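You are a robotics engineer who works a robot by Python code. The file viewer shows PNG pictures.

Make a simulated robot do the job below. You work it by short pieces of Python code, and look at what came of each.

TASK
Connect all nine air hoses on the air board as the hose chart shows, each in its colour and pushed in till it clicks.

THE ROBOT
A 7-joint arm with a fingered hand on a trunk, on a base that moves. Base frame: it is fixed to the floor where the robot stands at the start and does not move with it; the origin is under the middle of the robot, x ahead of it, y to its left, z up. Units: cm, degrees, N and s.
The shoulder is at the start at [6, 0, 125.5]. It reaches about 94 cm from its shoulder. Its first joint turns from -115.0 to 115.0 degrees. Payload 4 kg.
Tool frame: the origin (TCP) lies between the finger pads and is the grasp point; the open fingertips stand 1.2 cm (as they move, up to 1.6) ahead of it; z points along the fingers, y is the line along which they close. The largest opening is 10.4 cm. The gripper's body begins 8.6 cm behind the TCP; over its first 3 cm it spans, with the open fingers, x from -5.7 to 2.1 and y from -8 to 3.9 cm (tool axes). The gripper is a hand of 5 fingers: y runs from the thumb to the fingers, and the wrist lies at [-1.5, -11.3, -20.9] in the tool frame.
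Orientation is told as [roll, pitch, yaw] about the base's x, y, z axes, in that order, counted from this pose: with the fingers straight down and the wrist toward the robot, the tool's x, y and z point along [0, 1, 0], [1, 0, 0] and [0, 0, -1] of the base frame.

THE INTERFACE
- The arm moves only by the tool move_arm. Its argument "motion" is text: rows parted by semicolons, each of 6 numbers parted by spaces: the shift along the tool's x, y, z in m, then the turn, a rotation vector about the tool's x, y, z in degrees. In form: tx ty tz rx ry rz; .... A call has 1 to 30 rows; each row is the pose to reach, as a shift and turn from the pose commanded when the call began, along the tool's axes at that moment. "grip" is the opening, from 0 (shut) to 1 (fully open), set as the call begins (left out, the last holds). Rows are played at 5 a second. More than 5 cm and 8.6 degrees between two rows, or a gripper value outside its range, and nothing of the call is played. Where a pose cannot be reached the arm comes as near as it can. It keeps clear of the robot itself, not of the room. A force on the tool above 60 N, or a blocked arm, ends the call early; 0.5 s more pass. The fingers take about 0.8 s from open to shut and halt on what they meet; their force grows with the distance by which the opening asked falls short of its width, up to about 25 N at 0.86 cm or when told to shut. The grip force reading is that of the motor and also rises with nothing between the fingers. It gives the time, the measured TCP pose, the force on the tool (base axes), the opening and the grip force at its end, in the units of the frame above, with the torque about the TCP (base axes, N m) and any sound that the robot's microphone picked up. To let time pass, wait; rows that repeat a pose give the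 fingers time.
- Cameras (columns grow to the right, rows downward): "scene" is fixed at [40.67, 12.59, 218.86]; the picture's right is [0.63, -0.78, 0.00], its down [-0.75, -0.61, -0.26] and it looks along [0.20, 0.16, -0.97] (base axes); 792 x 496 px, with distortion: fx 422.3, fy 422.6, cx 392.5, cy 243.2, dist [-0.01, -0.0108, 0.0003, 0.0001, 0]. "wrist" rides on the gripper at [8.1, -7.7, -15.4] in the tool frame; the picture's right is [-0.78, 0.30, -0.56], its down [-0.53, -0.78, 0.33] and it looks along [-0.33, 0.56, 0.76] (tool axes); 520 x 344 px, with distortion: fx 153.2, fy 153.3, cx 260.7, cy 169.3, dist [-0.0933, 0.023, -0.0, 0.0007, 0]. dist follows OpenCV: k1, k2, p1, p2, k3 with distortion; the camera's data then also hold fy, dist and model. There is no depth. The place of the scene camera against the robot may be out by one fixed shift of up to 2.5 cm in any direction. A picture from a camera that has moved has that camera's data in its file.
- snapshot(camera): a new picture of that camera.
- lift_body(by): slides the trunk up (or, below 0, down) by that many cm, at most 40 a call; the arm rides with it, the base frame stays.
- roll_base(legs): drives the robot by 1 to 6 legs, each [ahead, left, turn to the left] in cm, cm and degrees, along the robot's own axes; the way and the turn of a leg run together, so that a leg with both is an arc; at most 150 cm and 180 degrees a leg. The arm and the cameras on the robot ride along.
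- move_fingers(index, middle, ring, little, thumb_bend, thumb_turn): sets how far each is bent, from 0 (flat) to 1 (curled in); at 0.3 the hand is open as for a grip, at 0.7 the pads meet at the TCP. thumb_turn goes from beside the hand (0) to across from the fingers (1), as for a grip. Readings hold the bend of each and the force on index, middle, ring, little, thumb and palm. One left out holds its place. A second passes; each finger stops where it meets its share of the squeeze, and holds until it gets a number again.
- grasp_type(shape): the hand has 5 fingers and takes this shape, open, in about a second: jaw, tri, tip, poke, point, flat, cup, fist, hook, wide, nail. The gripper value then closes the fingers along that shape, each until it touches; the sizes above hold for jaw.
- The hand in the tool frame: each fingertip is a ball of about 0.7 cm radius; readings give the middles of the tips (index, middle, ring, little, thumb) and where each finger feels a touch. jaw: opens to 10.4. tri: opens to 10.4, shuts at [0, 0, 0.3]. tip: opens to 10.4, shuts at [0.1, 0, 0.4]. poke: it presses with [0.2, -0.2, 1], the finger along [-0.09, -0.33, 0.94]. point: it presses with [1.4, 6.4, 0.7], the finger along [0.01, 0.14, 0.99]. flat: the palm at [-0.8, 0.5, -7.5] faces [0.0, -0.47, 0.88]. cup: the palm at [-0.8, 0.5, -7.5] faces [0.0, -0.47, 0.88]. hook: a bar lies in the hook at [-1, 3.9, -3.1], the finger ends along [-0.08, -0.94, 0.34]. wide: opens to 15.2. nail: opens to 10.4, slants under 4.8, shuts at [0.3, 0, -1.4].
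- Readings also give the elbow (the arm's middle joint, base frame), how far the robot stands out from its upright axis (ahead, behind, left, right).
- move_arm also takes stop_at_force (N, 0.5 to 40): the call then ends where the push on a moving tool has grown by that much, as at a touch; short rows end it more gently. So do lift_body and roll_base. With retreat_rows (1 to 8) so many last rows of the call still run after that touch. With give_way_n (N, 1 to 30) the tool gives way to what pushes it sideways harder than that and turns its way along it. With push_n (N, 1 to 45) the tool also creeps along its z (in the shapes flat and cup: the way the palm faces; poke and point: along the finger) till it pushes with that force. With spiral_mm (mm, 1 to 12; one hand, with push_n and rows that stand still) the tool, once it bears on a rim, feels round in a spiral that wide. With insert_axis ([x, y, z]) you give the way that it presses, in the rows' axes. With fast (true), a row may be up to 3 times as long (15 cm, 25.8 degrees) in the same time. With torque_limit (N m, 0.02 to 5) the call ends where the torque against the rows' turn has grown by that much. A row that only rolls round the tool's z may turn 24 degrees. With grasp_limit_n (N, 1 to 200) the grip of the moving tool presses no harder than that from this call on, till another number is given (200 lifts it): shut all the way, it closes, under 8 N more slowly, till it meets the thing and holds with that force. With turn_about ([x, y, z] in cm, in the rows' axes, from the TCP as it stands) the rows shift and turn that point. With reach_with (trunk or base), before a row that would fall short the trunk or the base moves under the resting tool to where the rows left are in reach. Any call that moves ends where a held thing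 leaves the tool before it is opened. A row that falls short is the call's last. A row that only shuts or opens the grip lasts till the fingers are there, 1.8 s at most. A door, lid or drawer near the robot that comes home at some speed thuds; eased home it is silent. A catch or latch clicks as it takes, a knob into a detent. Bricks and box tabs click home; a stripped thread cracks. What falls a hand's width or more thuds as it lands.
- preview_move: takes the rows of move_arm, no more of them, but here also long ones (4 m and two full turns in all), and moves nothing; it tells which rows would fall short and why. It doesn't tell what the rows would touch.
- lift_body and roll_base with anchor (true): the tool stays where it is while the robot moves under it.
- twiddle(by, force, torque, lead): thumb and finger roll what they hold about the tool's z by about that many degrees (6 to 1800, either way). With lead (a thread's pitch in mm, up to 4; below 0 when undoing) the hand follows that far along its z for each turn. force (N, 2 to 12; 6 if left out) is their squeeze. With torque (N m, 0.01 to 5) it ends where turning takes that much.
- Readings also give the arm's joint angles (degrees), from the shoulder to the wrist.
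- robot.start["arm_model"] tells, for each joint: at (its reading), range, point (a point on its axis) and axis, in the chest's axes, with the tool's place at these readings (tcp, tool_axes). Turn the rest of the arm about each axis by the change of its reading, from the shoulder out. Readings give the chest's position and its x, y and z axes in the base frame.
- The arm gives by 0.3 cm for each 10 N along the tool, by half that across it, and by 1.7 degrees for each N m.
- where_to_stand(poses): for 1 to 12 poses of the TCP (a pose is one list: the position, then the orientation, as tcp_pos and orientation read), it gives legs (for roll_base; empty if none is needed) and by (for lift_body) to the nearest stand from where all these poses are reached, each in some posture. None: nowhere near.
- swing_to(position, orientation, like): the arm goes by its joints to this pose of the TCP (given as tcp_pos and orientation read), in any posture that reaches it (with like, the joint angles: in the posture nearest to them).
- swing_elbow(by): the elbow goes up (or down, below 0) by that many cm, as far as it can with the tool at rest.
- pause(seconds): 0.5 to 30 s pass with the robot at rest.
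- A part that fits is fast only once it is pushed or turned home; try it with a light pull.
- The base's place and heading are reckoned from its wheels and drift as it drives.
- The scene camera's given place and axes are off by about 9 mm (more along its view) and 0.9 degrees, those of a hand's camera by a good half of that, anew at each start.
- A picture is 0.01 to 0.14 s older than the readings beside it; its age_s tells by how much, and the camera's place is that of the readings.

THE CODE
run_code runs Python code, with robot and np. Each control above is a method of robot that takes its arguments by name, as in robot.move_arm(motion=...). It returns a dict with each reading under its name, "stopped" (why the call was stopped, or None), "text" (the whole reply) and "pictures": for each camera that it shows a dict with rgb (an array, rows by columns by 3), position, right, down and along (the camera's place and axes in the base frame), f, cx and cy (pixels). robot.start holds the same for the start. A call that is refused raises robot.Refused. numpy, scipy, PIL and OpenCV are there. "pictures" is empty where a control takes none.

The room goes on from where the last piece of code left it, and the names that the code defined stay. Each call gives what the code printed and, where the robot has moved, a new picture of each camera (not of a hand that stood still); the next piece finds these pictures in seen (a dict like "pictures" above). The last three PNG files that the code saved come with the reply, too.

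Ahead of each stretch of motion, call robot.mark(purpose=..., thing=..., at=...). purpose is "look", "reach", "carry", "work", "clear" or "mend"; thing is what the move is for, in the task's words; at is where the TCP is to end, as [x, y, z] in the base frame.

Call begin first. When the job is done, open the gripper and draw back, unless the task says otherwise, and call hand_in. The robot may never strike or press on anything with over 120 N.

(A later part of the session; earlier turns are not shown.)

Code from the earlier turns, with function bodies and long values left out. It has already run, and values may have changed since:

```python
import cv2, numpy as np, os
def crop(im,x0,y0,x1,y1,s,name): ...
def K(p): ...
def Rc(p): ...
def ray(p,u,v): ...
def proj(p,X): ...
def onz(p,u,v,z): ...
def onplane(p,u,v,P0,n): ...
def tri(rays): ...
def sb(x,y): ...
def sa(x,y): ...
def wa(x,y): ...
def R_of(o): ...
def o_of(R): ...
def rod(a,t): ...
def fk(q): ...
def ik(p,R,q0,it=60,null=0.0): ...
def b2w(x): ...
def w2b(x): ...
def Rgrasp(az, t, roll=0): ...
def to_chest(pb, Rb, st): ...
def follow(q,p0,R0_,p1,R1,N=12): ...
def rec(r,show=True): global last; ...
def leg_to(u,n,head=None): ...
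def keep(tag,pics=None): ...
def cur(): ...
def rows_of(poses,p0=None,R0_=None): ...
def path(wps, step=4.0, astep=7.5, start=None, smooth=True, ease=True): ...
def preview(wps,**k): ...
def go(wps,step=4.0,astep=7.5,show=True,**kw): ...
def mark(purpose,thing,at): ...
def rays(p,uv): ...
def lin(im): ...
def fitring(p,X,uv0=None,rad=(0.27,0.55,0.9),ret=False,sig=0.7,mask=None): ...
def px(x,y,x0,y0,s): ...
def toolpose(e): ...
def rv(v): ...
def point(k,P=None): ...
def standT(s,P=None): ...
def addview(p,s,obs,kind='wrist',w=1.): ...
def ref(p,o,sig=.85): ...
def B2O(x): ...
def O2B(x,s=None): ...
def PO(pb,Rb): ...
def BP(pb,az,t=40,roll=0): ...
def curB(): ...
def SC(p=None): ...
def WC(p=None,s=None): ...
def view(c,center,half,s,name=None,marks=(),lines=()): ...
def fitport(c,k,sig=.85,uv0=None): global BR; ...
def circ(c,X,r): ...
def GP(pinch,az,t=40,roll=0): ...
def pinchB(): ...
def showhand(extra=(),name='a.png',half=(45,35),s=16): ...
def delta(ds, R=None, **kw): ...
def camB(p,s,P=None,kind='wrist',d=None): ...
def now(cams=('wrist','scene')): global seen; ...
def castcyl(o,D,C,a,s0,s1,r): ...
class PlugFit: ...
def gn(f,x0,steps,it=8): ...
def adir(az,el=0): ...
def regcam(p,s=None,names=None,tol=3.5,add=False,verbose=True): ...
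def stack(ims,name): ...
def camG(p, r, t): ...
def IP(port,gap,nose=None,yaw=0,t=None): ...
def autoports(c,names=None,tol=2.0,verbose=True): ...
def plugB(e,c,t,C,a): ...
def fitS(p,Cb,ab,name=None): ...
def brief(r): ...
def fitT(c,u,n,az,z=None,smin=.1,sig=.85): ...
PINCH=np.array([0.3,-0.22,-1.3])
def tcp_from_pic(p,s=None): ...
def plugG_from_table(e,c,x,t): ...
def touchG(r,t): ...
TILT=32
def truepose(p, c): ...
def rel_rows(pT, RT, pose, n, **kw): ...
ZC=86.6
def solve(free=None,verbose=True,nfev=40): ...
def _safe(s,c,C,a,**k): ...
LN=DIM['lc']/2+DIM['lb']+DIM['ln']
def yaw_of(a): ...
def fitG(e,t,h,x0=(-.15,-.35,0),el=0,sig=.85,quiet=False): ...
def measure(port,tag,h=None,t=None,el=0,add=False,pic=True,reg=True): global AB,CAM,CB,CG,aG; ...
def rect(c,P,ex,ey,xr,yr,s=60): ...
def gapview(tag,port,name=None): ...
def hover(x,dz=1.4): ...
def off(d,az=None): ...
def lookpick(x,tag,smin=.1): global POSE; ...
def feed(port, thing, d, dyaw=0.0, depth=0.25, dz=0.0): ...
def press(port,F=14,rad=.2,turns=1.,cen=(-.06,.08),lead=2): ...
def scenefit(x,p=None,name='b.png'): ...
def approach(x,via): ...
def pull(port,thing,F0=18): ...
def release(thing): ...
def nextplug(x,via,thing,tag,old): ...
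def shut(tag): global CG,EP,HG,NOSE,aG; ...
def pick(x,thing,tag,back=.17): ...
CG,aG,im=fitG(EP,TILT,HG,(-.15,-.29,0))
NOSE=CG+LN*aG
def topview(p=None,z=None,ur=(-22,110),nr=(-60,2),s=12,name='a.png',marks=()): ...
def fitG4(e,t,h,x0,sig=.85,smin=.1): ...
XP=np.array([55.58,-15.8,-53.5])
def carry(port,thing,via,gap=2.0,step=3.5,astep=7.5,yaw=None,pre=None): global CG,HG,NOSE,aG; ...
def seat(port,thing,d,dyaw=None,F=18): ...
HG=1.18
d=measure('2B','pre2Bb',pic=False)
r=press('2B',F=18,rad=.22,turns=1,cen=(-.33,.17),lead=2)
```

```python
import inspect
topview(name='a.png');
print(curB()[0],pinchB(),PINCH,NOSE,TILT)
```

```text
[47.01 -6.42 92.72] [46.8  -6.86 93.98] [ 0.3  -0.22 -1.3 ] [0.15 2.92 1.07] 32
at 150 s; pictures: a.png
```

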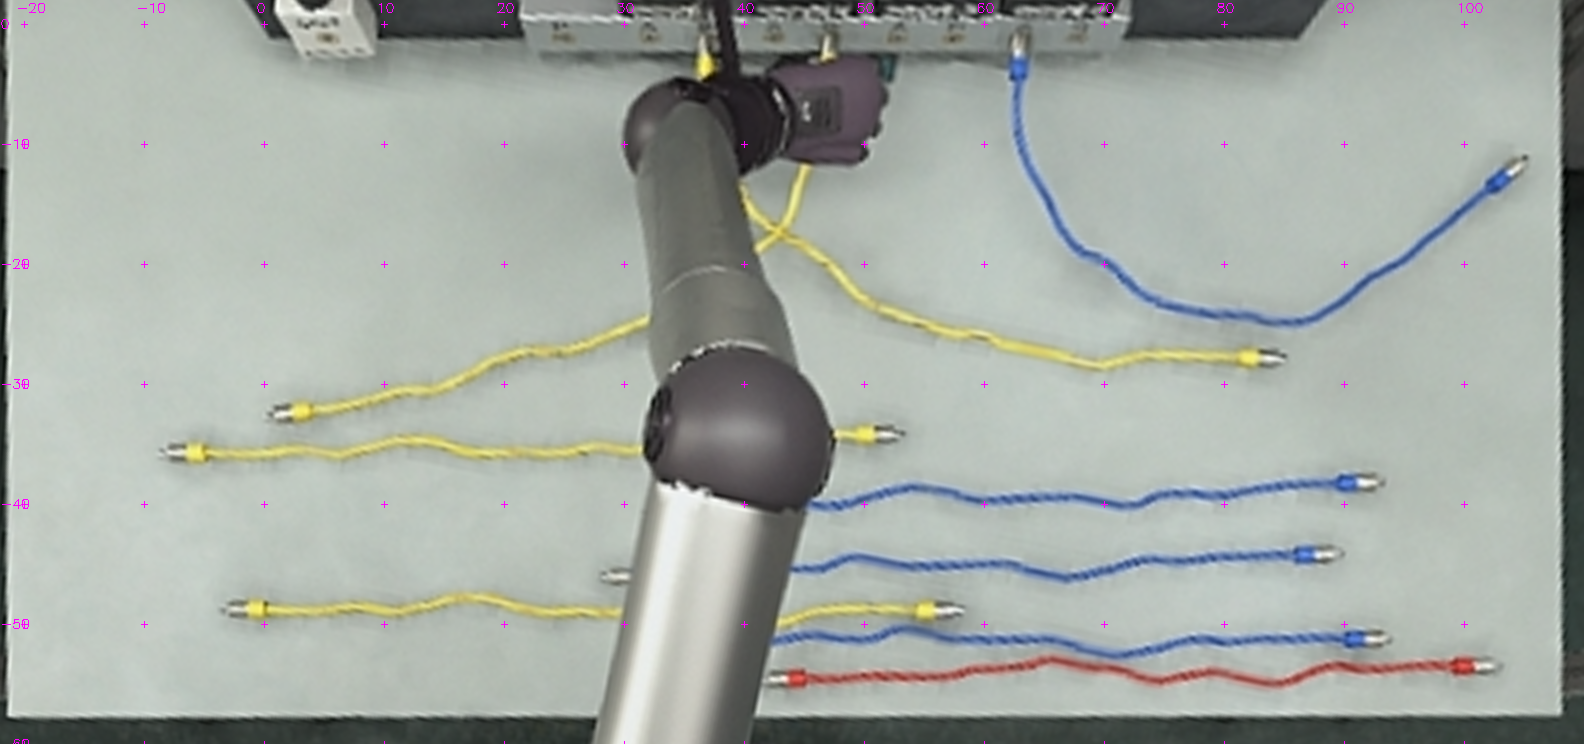

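```python
x,im=scenefit([50,-34.1,-90]);print(x)
XP=nextplug(x,[GP((48,-24,97),-50,TILT)],'yellow hose for 3B','hovY3R','yellow hose in 2B')
print(XP)
```

```text
scene fit [ 50.15 -34.36 -88.23] rms 10.1
[ 50.15 -34.36 -88.23]
16 every row is in reach
fingertips at the last pose, as now bent (base frame): [[63.9, 27.7, 88.0], [63.2, 31.3, 90.4], [62.0, 32.7, 90.2], [60.9, 33.6, 90.4], [66.4, 31.1, 88.1]]
t=154.7 | stopped=None | width=2.61 | grasp_force=0.1 | finger forces=[0.0, 0.1, 0.0, 0.0, 0.0, 0.0] | joint angles=[18.5, 80.7, 21.5, 66.0, 128.1, -84.5, 31.7] {}
   tcpB [ 50.78 -34.65  86.72] F(u,n,z) [ 0.33  0.39 -0.3 ] mean  T [ 0.    0.01 -0.02]
   miss [ 0.19 -0.08 -0.02] 0.39
on table [ 50.14 -34.06 -90.77] rms 8.1
pinch [ 50.07 -34.44  87.88]
[ 50.14 -34.06 -90.77]
at 155 s; pictures: scene, wrist, a.png
```

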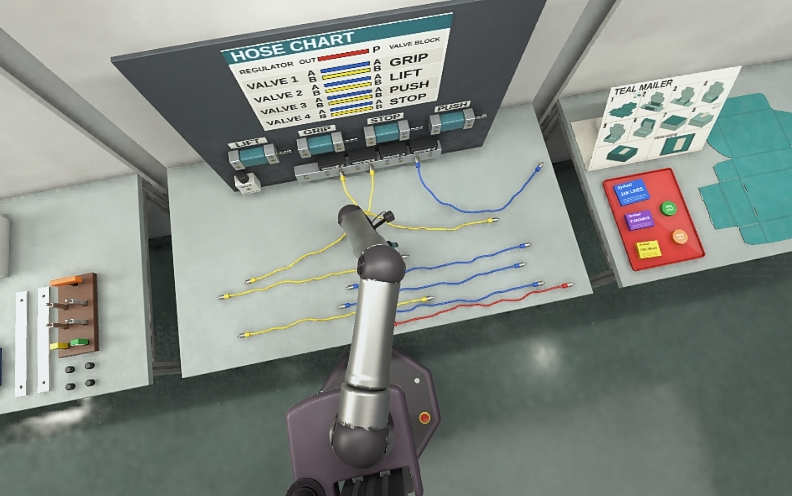

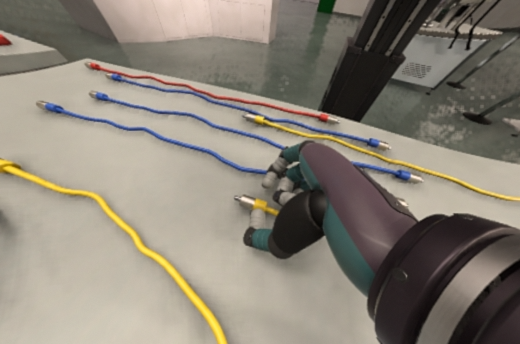

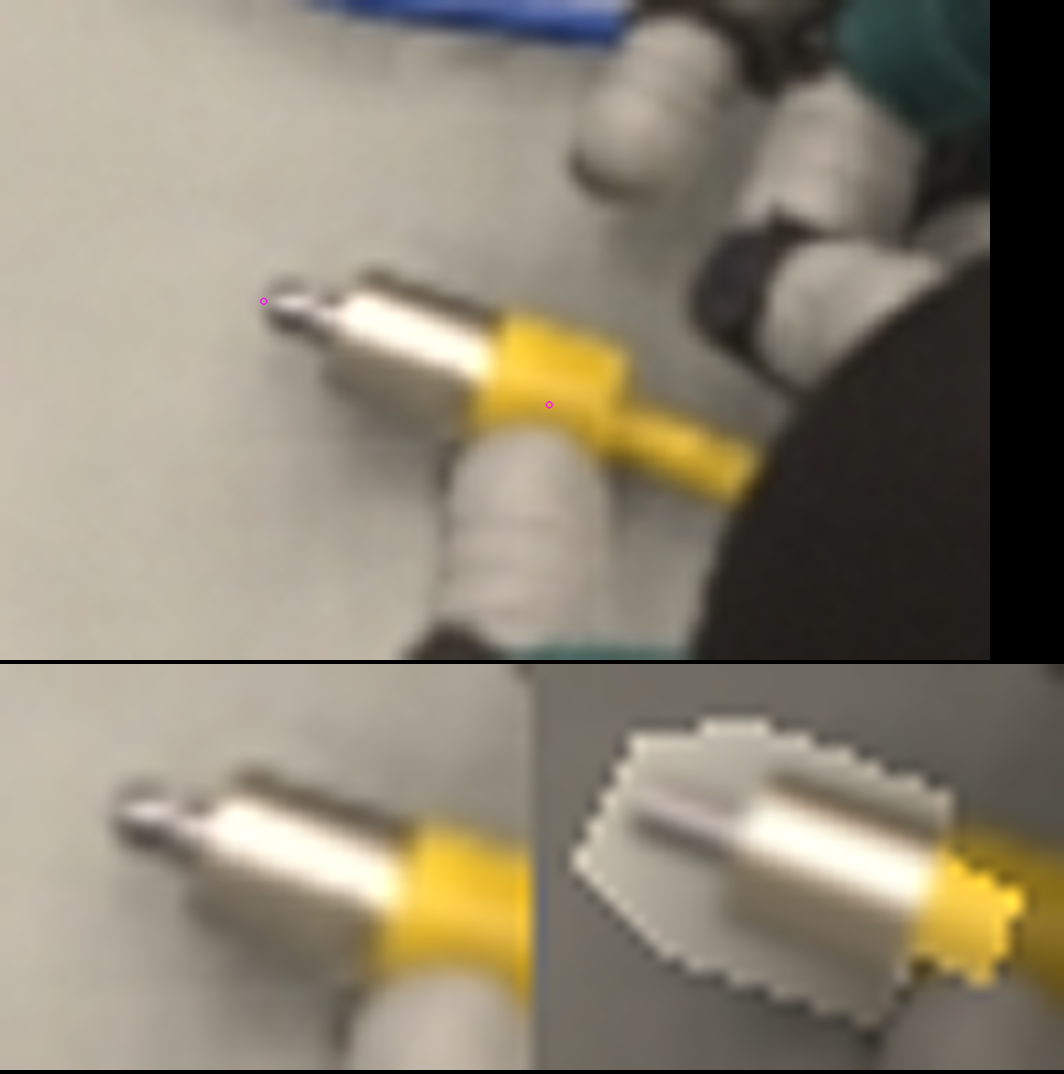

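```python
if pick(XP,'yellow hose for 3B','gripY3R'):
    d=carry('3B','yellow hose for 3B',[BP((55,-21,93.5),-45,TILT)])
    print(d)
```

```text
corr [-0.11  0.36 -1.11 -0.11  0.15 -2.23]
t=156.4 | stopped=None | width=2.65 | grasp_force=0.0 | finger forces=[1.5, 0.1, 0.1, 0.1, 2.0, 0.1] | joint angles=[18.1, 83.5, 21.6, 62.0, 128.8, -85.5, 31.6] {'touch': [[-0.25, 2.14, -0.83], None, None, None, [-0.17, -2.33, -0.72]]}
   tcpB [ 50.5  -34.21  85.48] F(u,n,z) [ 0.49 -0.76  5.3 ] mean [ 0.12 -0.7   5.23] T [-0.01  0.04  0.02]
t=157.6 | stopped=None | width=0.91 | grasp_force=7.2 | finger forces=[5.7, 0.0, 0.2, 0.1, 4.9, 0.1] | joint angles=[18.1, 83.4, 21.6, 62.2, 128.9, -85.4, 31.7] {'touch': [[0.17, 0.68, -1.25], None, None, None, [0.32, -0.82, -1.43]]}
   tcpB [ 50.58 -34.31  85.43] F(u,n,z) [-0.47 -1.02  3.1 ] mean [0.11 0.26 3.01] T [-0.    0.04 -0.01]
touchG [-0.07 -0.5   1.27] [0.38, 1.01, -1.4] [0.32, -1.35, -1.45]
h 1.1699999999999733 1.2031073342933596
in hand C [-0.19 -0.26  1.2 ] yaw 0.5 nose [-0.22  2.97  1.2 ] rms 7.8
15 every row is in reach
fingertips at the last pose, as now bent (base frame): [[86.7, 43.7, 94.0], [83.8, 42.4, 96.3], [82.4, 41.1, 96.1], [81.5, 40.2, 96.0], [84.7, 45.1, 94.1]]
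t=161.7 | stopped=None | width=0.73 | grasp_force=11.0 | finger forces=[10.9, 0.0, 0.1, 0.0, 10.9, 0.1] | joint angles=[22.1, 74.8, 16.5, 63.1, 83.3, -38.4, -20.7] {'touch': [[0.41, 0.47, -1.35], None, None, None, [0.41, -0.83, -1.35]]}
   tcpB [56.91 -9.64 92.57] F(u,n,z) [-0.28  0.03 -0.7 ] mean  T [0.04 0.01 0.  ]
   miss [ 0.17 -0.07 -0.14] 0.46
touchG [-0.18 -0.37  1.36]
3A [0.04 0.74] 5.5 ok; 3B [-0.21  0.66] 7.6 ok; 4B [-0.37  0.65] 5.2 ok; 
   reg d [ 0.03 -0.    0.08  0.02 -0.03 -0.14] rms 0.04 3
in hand C [-0.17 -0.24  1.28] yaw -0.2 nose [-0.16  2.99  1.28] rms 9.0
nose [56.6  -6.73 93.84] yaw -1.0 pitch 0.3 port-nose [-0.05  2.13  0.05]
[-0.05  2.13  0.05]
at 162 s; pictures: scene, wrist, b.png, a.png
```

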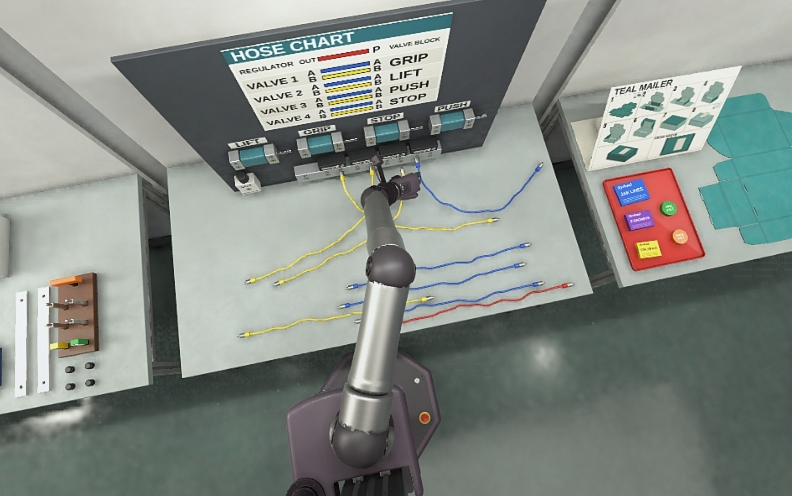

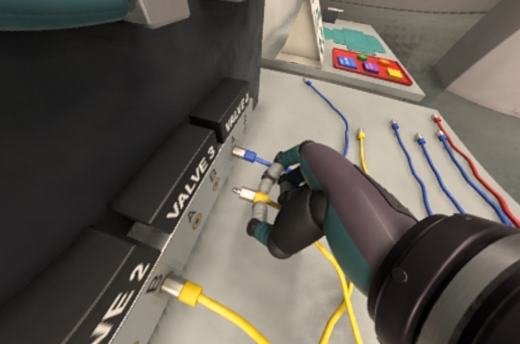

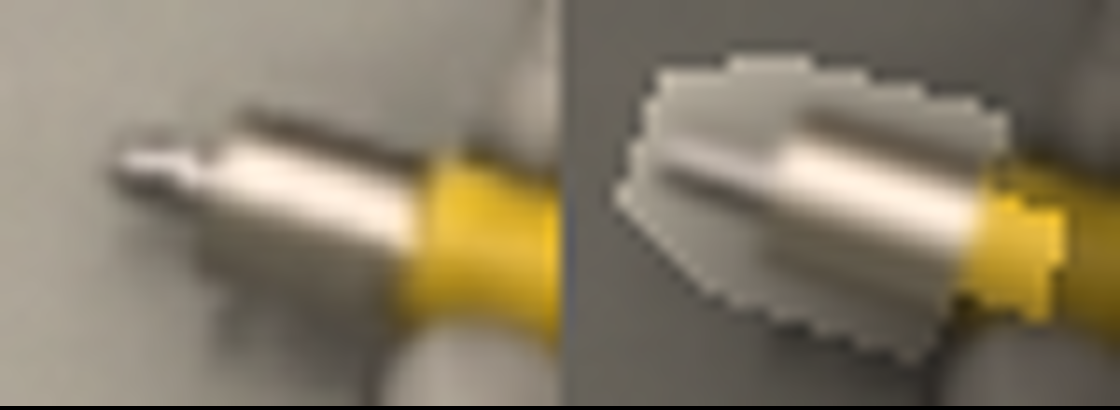

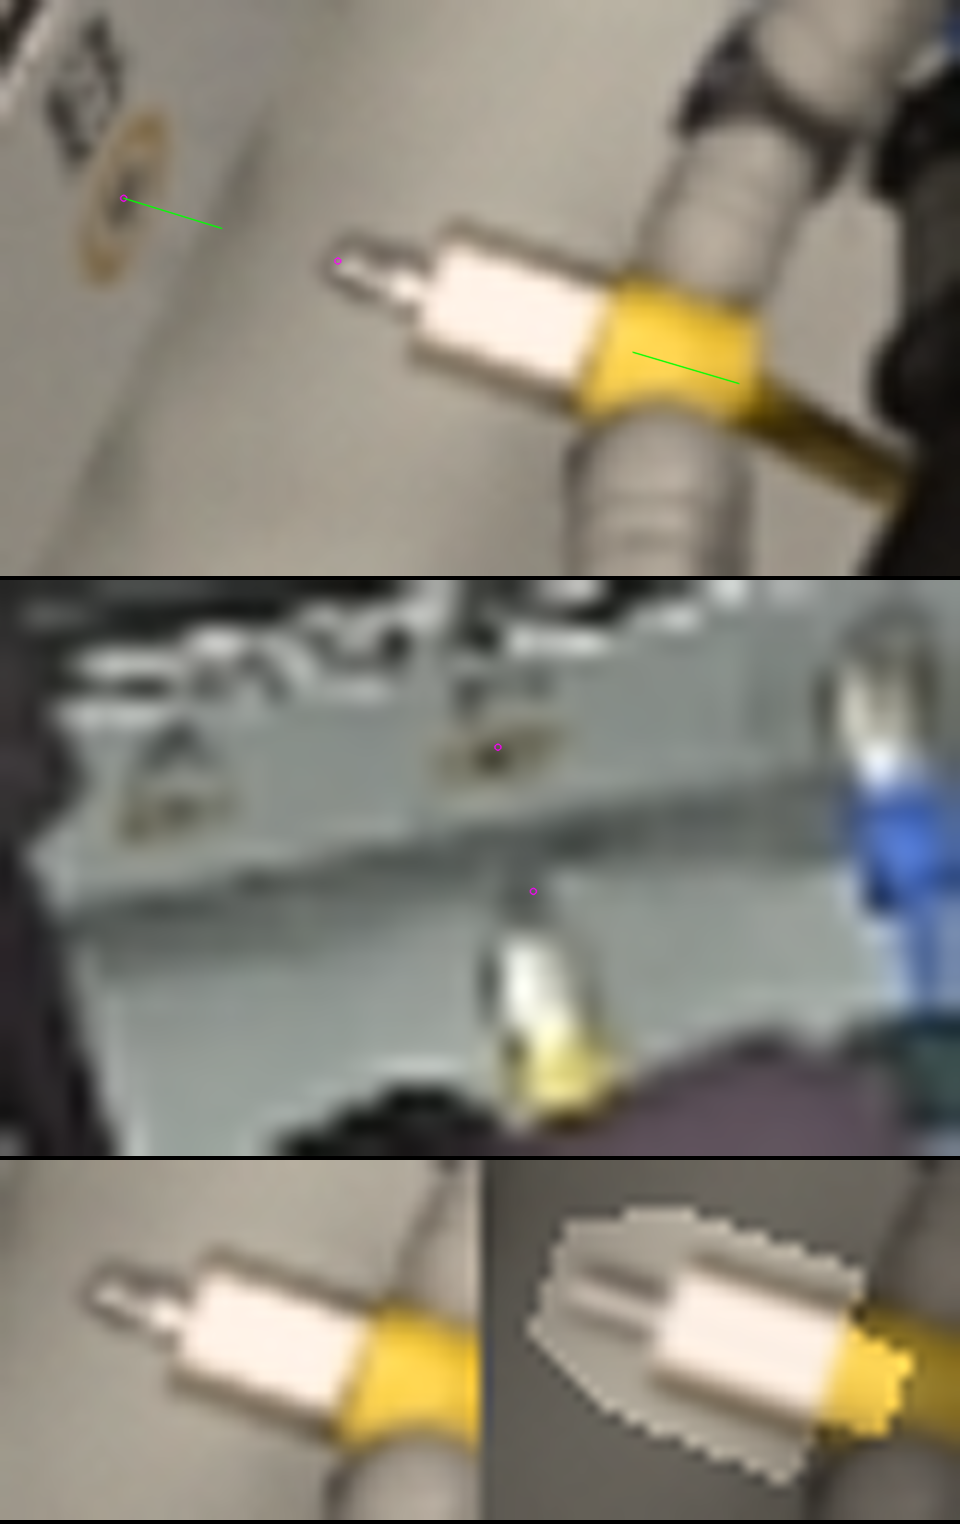

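```python
def seat(port,thing,d,dyaw=None,F=18,cen=(-.18,.12)):
    if dyaw is None: dyaw=-.8*yaw_of(AB)
    r=feed(port,thing,d,dyaw=dyaw)
    if r.get('heard'): print('heard in feed',r['heard'])
    r=press(port,F=F,rad=.24,turns=1,cen=cen,lead=2)
    if r.get('heard'):
        f=pull(port,thing,F-1);print('PULL',f);return f>2
    print('NO SNAP');return False
ok=seat('3B','yellow hose for 3B',d);print(ok)
```

```text
t=164.0 | stopped=None | width=0.73 | grasp_force=17.5 | finger forces=[15.3, 0.0, 0.0, 0.0, 13.9, 0.0] | joint angles=[21.7, 77.9, 18.4, 56.0, 86.9, -39.0, -27.8] {'touch': [[0.55, 0.52, -1.14], None, None, None, [0.4, -0.88, -1.32]]}
   tcpB [56.92 -7.24 92.6 ] F(u,n,z) [ 0.74 -3.   -1.1 ] mean  T [-0.03  0.   -0.05]
t=166.6 | stopped=None | width=0.67 | grasp_force=25.3 | finger forces=[24.5, 0.0, 0.0, 0.0, 21.2, 0.1] | joint angles=[21.3, 79.7, 19.6, 52.1, 88.7, -40.0, -31.2] {'touch': [[0.42, 0.56, -1.07], None, None, None, [0.21, -0.72, -1.33]], 'heard': 'snap'}
   tcpB [56.83 -6.17 92.72] F(u,n,z) [  1.84 -12.    -1.1 ] mean  T [ 0.12  0.02 -0.05]
[0.29, 0.96, -1.35] [0.1, -1.2, -1.63]
t=168.1 | stopped=None | width=0.66 | grasp_force=24.7 | finger forces=[24.5, 0.1, 0.0, 0.0, 20.2, 0.0] | joint angles=[21.4, 78.6, 19.0, 54.4, 87.5, -39.5, -29.1] {'touch': [[0.53, 0.63, -1.01], None, None, None, [0.25, -0.74, -1.36]]}
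   tcpB [56.64 -6.59 92.5 ] F(u,n,z) [ 3.02  6.93 -1.2 ] mean  T [-0.13  0.04 -0.09]
PULL 6.928954533046769
True
at 168 s; pictures: scene, wrist, a.png, c.png
```

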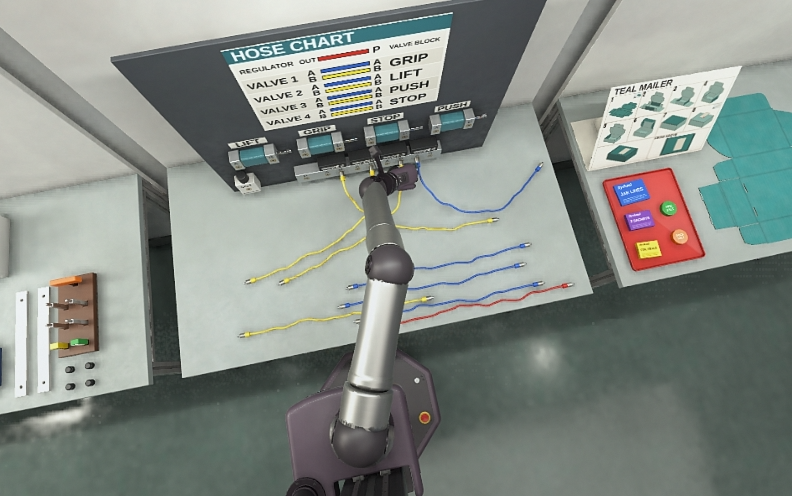

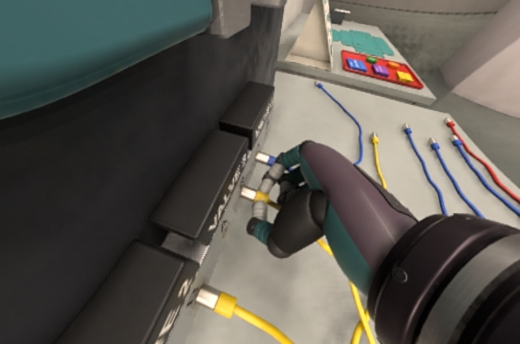

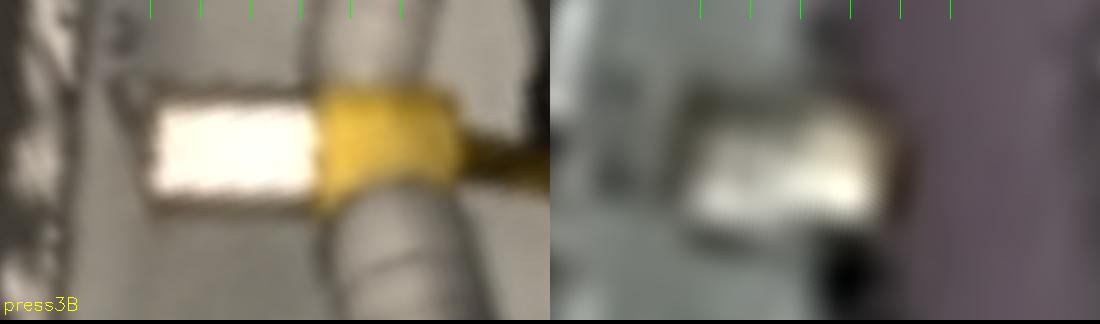

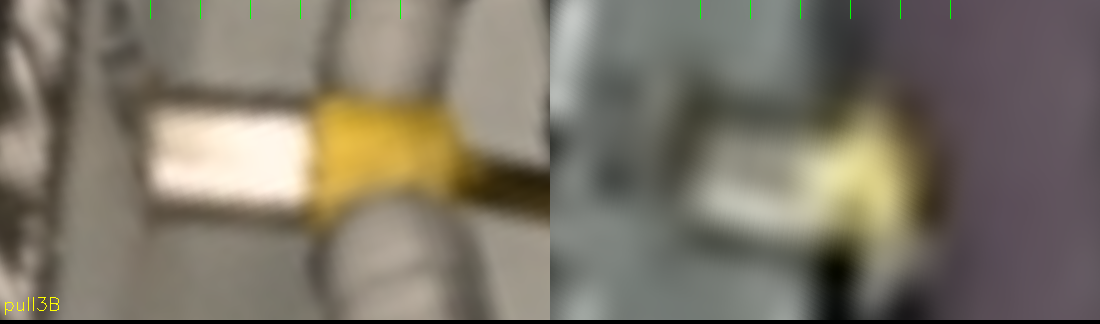

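```python
topview(name='c.png');
x=np.array([34.8,-40.6,92])
XP=nextplug(x,[GP((43,-28,97),50,TILT)],'blue hose for 3A','hovB2L','yellow hose in 3B')
print(XP)
```

```text
16 every row is in reach
fingertips at the last pose, as now bent (base frame): [[51.2, 36.0, 88.0], [51.8, 32.4, 90.5], [53.2, 31.0, 90.4], [54.3, 30.1, 90.4], [48.7, 32.6, 88.2]]
t=173.4 | stopped=None | width=2.6 | grasp_force=0.1 | finger forces=[0.0, 0.0, 0.0, 0.0, 0.1, 0.1] | joint angles=[70.0, 82.0, 39.4, 115.3, -47.2, -10.7, -5.9] {}
   tcpB [ 34.47 -40.38  86.79] F(u,n,z) [-0.66 -0.14  0.9 ] mean  T [0.   0.01 0.  ]
   miss [0.12 0.02 0.05] 0.44
on table [ 34.8  -40.65  91.  ] rms 7.9
pinch [ 35.04 -40.62  87.94]
[ 34.8  -40.65  91.  ]
at 173 s; pictures: scene, wrist, c.png, a.png
```

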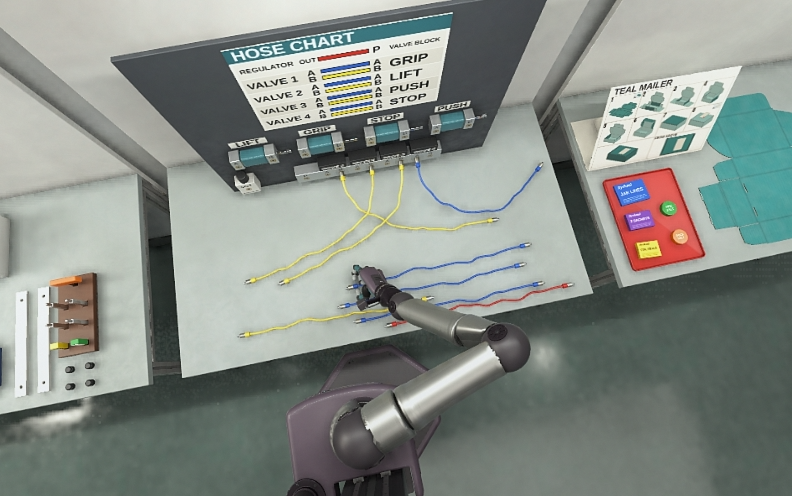

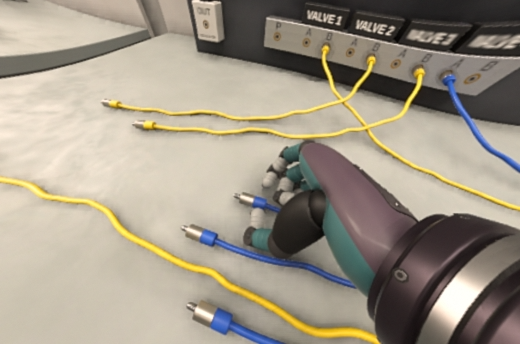

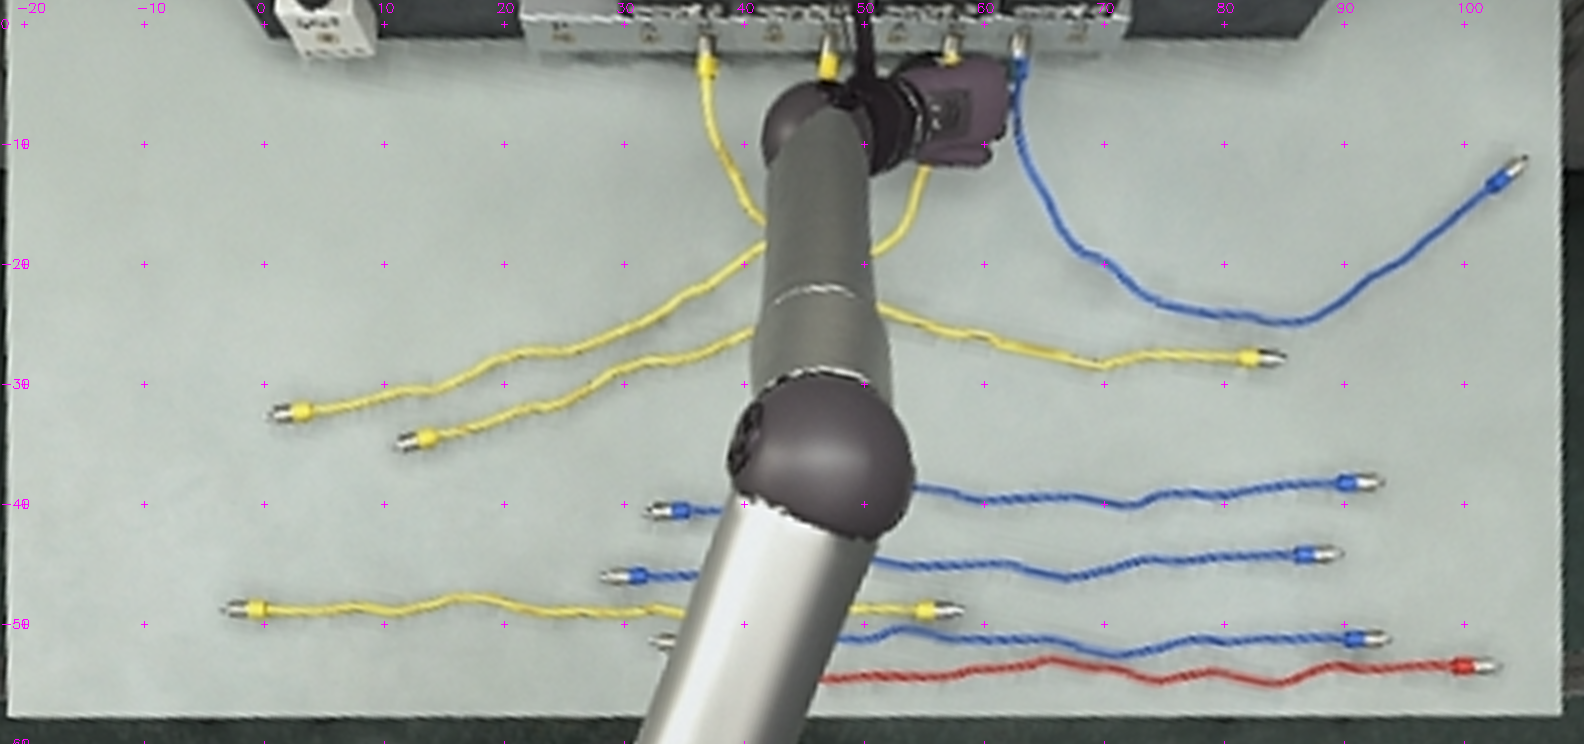

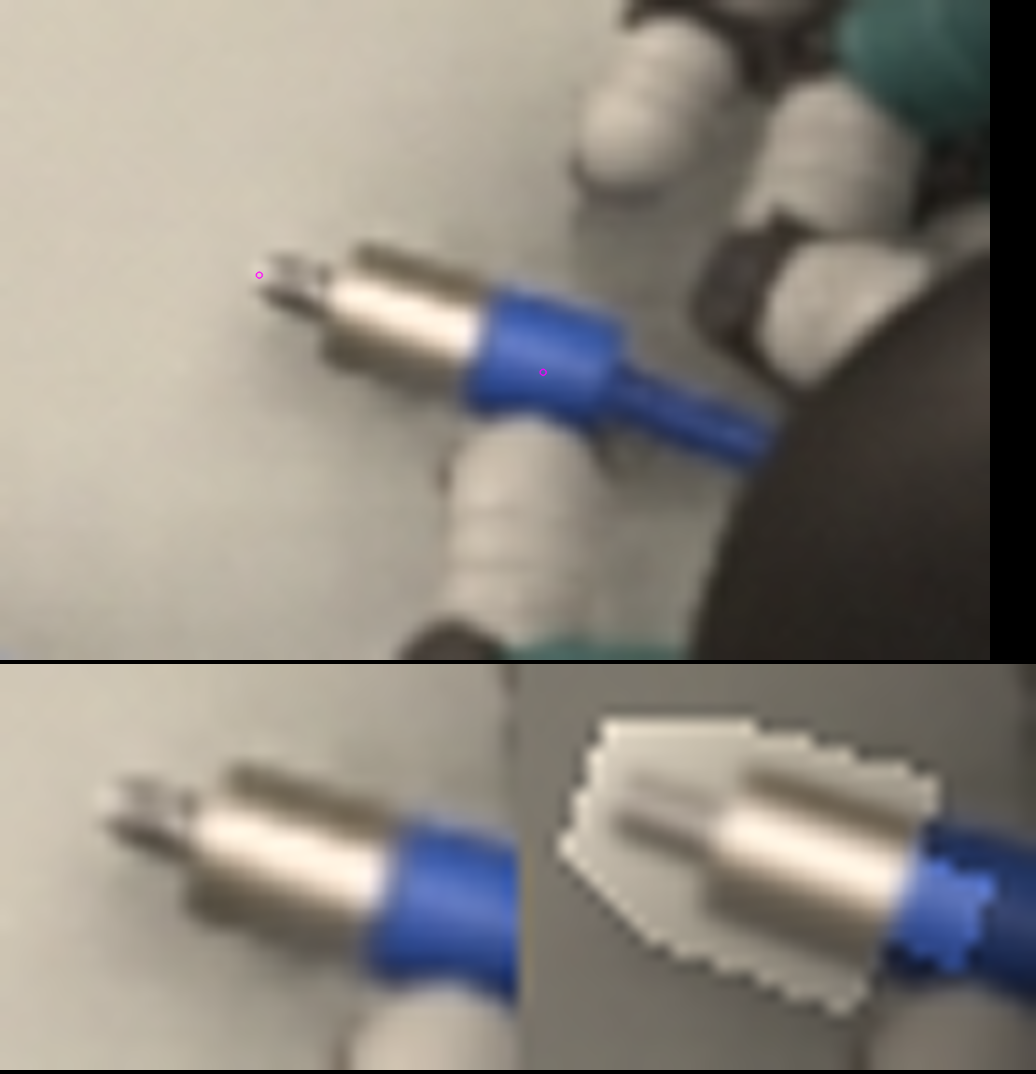

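```python
if pick(XP,'blue hose for 3A','gripB2L'):
    d=carry('3A','blue hose for 3A',[BP((43,-24,94.5),45,TILT),BP((51,-16.5,94),8,TILT)])
    print(d)
```

```text
corr [-0.07 -0.03 -1.17 -0.2   0.13 -1.13]
t=174.9 | stopped=None | width=2.64 | grasp_force=0.0 | finger forces=[2.6, 0.0, 0.1, 0.0, 1.3, 0.0] | joint angles=[68.8, 83.3, 37.9, 114.3, -46.5, -12.4, -6.1] {'touch': [[-0.3, 2.28, -0.78], None, None, None, [-0.26, -2.23, -0.73]]}
   tcpB [ 34.47 -40.51  85.5 ] F(u,n,z) [-1.   -0.03  4.7 ] mean [-1.09 -0.07  5.89] T [ 0.04 -0.05 -0.01]
t=176.1 | stopped=None | width=1.03 | grasp_force=7.0 | finger forces=[3.8, 0.0, 0.4, 0.0, 4.0, 0.0] | joint angles=[68.6, 83.3, 37.8, 114.3, -46.3, -12.5, -6.1] {'touch': [[0.27, 0.78, -1.19], None, [-3.45, 2.38, -2.82], None, [0.25, -0.92, -1.33]]}
   tcpB [ 34.46 -40.49  85.45] F(u,n,z) [-0.17 -0.27  3.2 ] mean [-0.5  -0.16  3.4 ] T [ 0.05 -0.04  0.02]
touchG [-0.07 -0.45  1.21] [0.46, 1.13, -1.37] [0.31, -1.43, -1.6]
h 1.1499999999999773 1.1631598049288536
in hand C [-0.17 -0.31  1.16] yaw 0.3 nose [-0.19  2.92  1.16] rms 8.0
15 every row is in reach
fingertips at the last pose, as now bent (base frame): [[83.3, 46.6, 94.0], [80.4, 45.2, 96.4], [79.0, 44.0, 96.1], [78.1, 43.1, 96.0], [81.3, 47.9, 94.1]]
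t=179.8 | stopped=None | width=0.75 | grasp_force=11.6 | finger forces=[9.6, 0.0, 0.1, 0.0, 9.7, 0.0] | joint angles=[19.9, 74.4, 20.0, 65.3, 81.7, -42.9, -18.6] {'touch': [[0.33, 0.55, -1.28], None, None, None, [0.31, -0.79, -1.41]]}
   tcpB [52.23 -9.56 92.69] F(u,n,z) [-0.56  0.06 -0.5 ] mean  T [0.   0.   0.01]
   miss [-0.1  -0.04 -0.02] 0.41
touchG [-0.12 -0.44  1.31]
2A [ 1.83 -0.22] 5.2 ok; 3A [ 1.18 -0.16] 4.3 ok; 4B [ 0.41 -0.05] 7.5 ok; 
   reg d [-0.07  0.11  0.01  0.06  0.01 -0.15] rms 0.05 3
in hand C [-0.18 -0.3   1.24] yaw -0.8 nose [-0.13  2.93  1.24] rms 8.5
nose [52.1  -6.63 93.8 ] yaw -1.2 pitch -0.1 port-nose [0.04 2.03 0.09]
[0.04 2.03 0.09]
at 180 s; pictures: scene, wrist, b.png, a.png
```

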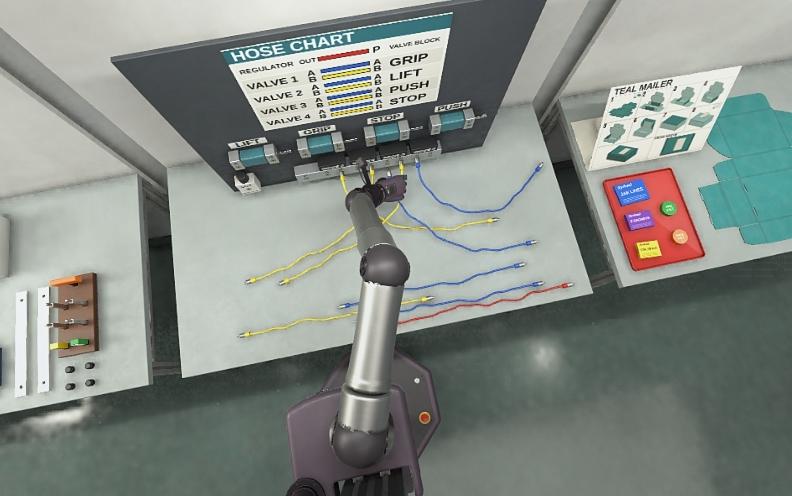

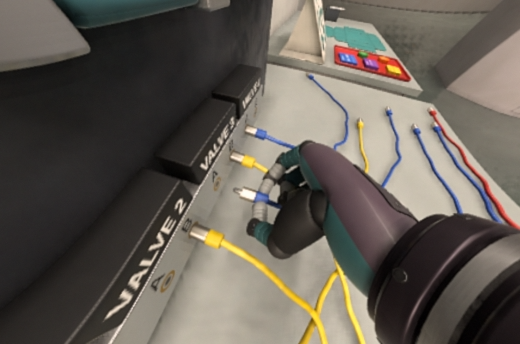

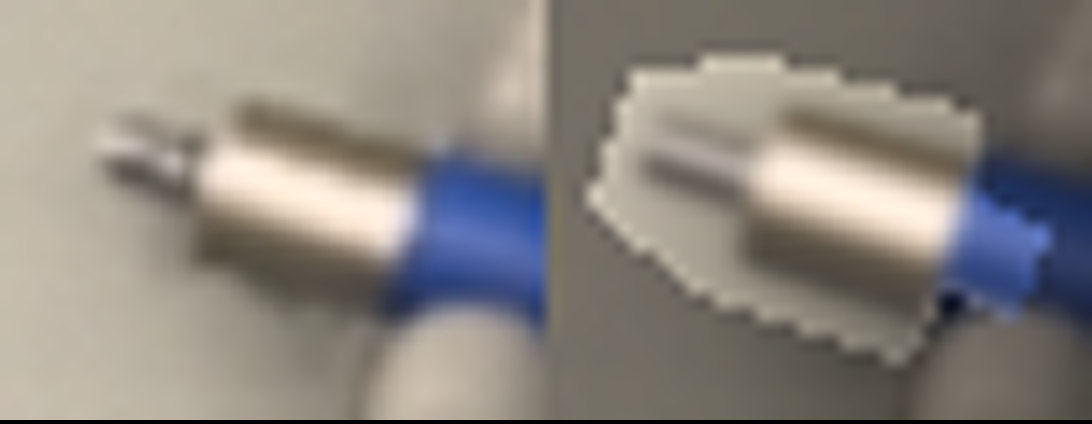

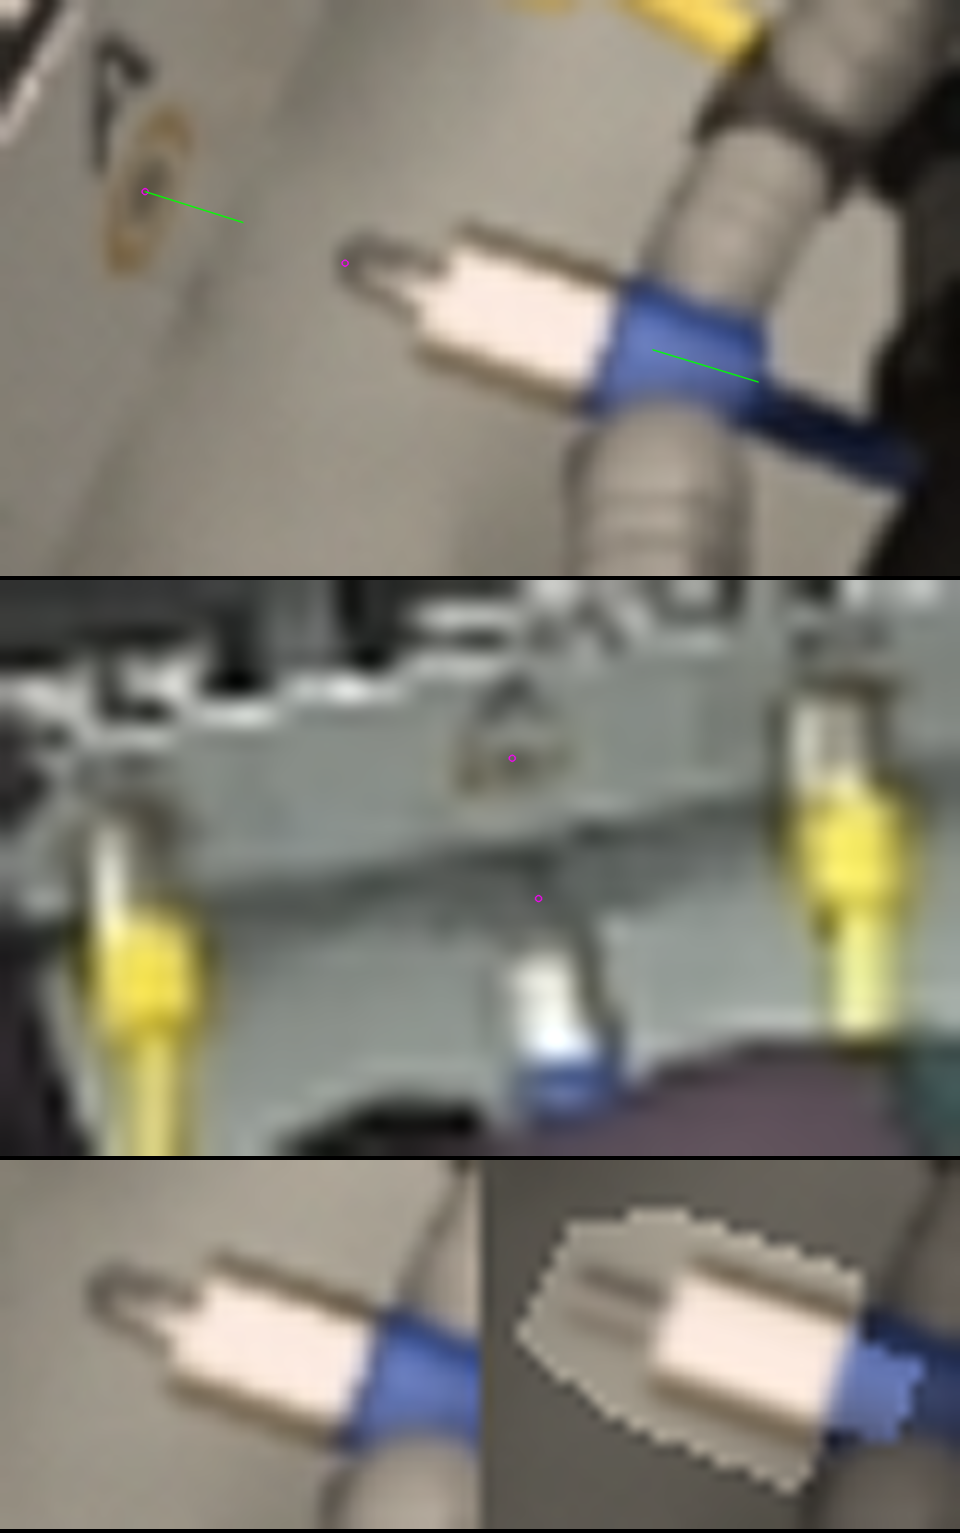

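```python
ok=seat('3A','blue hose for 3A',d);print(ok)
topview(name='b.png');
```

```text
t=181.6 | stopped=None | width=0.75 | grasp_force=18.4 | finger forces=[12.2, 0.0, 0.1, 0.0, 10.6, 0.0] | joint angles=[19.5, 77.2, 21.2, 58.9, 83.8, -42.7, -24.0] {'touch': [[0.36, 0.65, -1.25], None, None, None, [0.24, -0.72, -1.4]]}
   tcpB [52.45 -7.25 92.62] F(u,n,z) [ 0.68 -2.92  0.  ] mean  T [ 0.07  0.01 -0.06]
t=184.1 | stopped=None | width=0.76 | grasp_force=25.6 | finger forces=[23.9, 0.1, 0.0, 0.0, 21.4, 0.0] | joint angles=[18.9, 78.7, 22.0, 55.5, 85.5, -43.5, -26.8] {'touch': [[0.53, 0.57, -1.06], None, None, None, [0.28, -0.76, -1.34]], 'heard': 'snap'}
   tcpB [52.38 -6.26 92.64] F(u,n,z) [  0.97 -10.77  -0.3 ] mean  T [ 0.09  0.02 -0.04]
[0.34, 0.98, -1.46] [0.17, -1.2, -1.64]
t=185.3 | stopped=None | width=0.72 | grasp_force=24.9 | finger forces=[22.0, 0.0, 0.1, 0.1, 20.2, 0.1] | joint angles=[19.2, 77.8, 21.6, 57.5, 84.4, -42.9, -25.2] {'touch': [[0.54, 0.58, -1.0], None, None, None, [0.49, -0.75, -1.35]]}
   tcpB [52.24 -6.56 92.62] F(u,n,z) [ 2.02  6.25 -2.1 ] mean  T [-0.15 -0.03 -0.01]
PULL 6.253965853502767
True
at 185 s; pictures: scene, wrist, a.png, c.png, b.png
```

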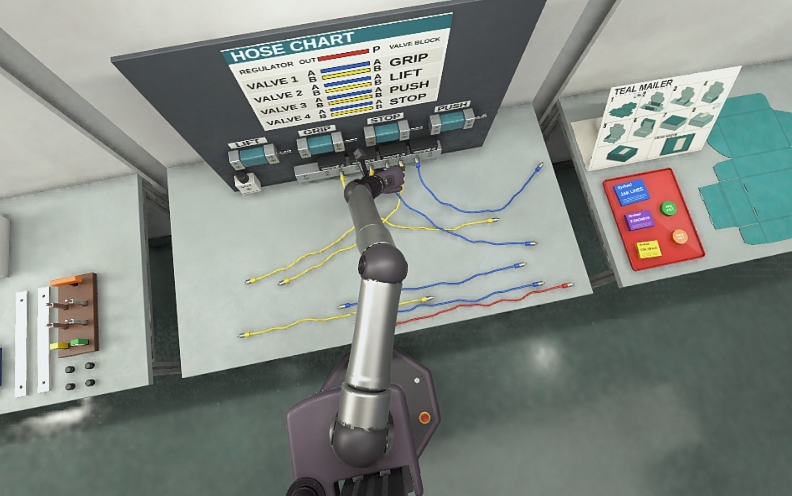

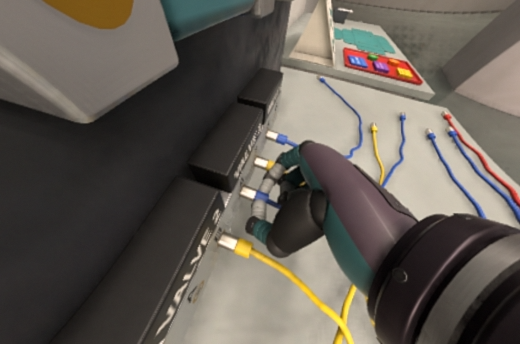

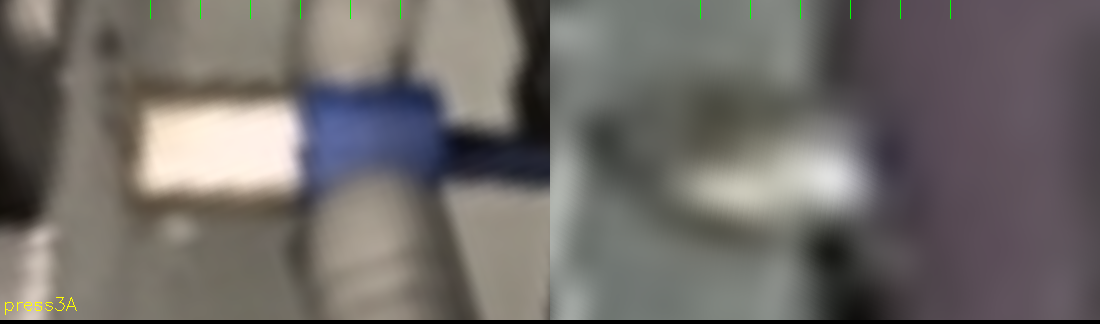

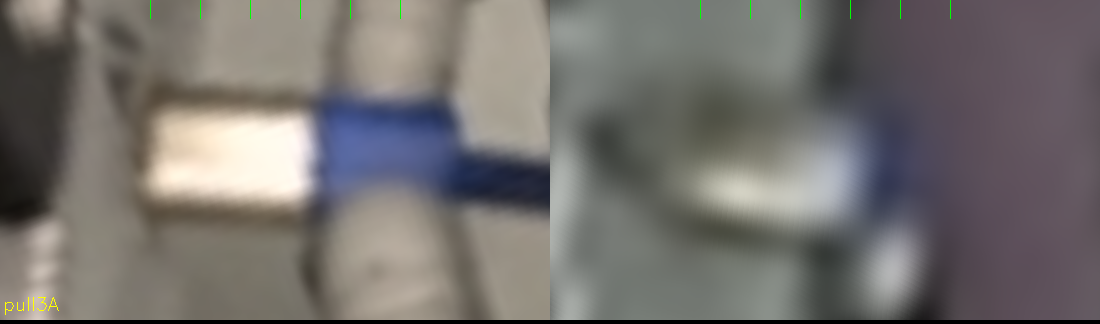

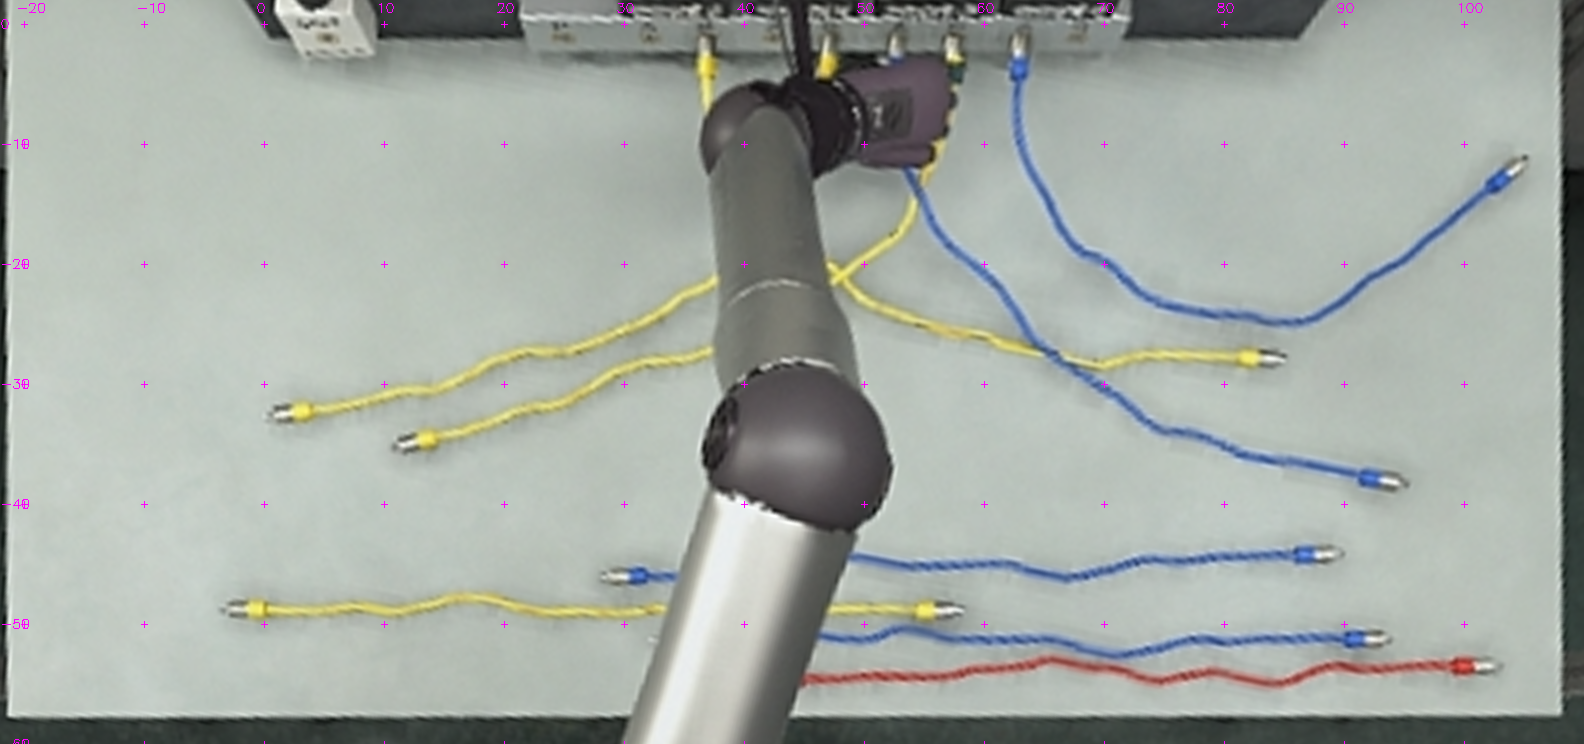

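```python
def release(thing,g=.25):
    mark('clear',thing,cur()[0])
    return delta([(0,.15,0),(0,.2,0),(0,.2,0)],grip=g,show=False)
def nextplug(x,via,thing,tag,old,g=.25):
    wps=approach(x,via);pr=preview(wps)
    if 'every row is in reach' not in pr['text']: return None
    release(old,g);wps=approach(x,via)
    mark('reach',thing,wps[-1][0]);go(wps);return lookpick(x,tag)
def pick(x,thing,tag,back=.17,side=0.):
    # side>0: toward the fingers' side
    a=adir(x[2]);rt=np.array([a[1],-a[0],0])
    R=Rgrasp(x[2],TILT);pT=np.array([x[0],x[1],ZC+.17])-back*a+side*rt-R@PINCH
    d=rel_rows(pT,R,POSE,1)[0];print('corr',d)
    lat=d.copy();lat[2]=0;dz=np.array([0,0,d[2],0,0,0])
    mark('reach',thing,B2O(pT))
    r=delta([lat*.7+dz*.3,lat+dz*.62,lat+dz*.85,d,d,d],push_n=3,axis=(0,0,-1))
    if curB()[0][2]>85.62: print('CHECK height');return False
    return shut(tag)
x=np.array([31.2,-46.0,92])
XP=nextplug(x,[GP((40,-30,97),50,TILT)],'blue hose for 2A','hovB3L','blue hose in 3A',g=.21)
print(XP)
```

```text
16 every row is in reach
fingertips at the last pose, as now bent (base frame): [[43.9, 33.1, 88.1], [45.9, 30.1, 91.5], [47.2, 28.9, 91.2], [48.2, 28.0, 91.0], [42.5, 31.4, 88.4]]
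t=190.5 | stopped=None | width=2.4 | grasp_force=0.1 | finger forces=[0.1, 0.1, 0.0, 0.0, 0.0, 0.0] | joint angles=[61.5, 77.2, 27.6, 125.1, -48.7, -27.7, -1.0] {}
   tcpB [ 30.85 -46.06  86.85] F(u,n,z) [ 0.3   0.11 -0.5 ] mean  T [-0.03  0.02  0.01]
   miss [ 0.09 -0.27  0.11] 0.15
on table [ 31.18 -46.02  90.79] rms 7.8
pinch [ 31.32 -46.25  87.95]
[ 31.18 -46.02  90.79]
at 190 s; pictures: scene, wrist, a.png
```

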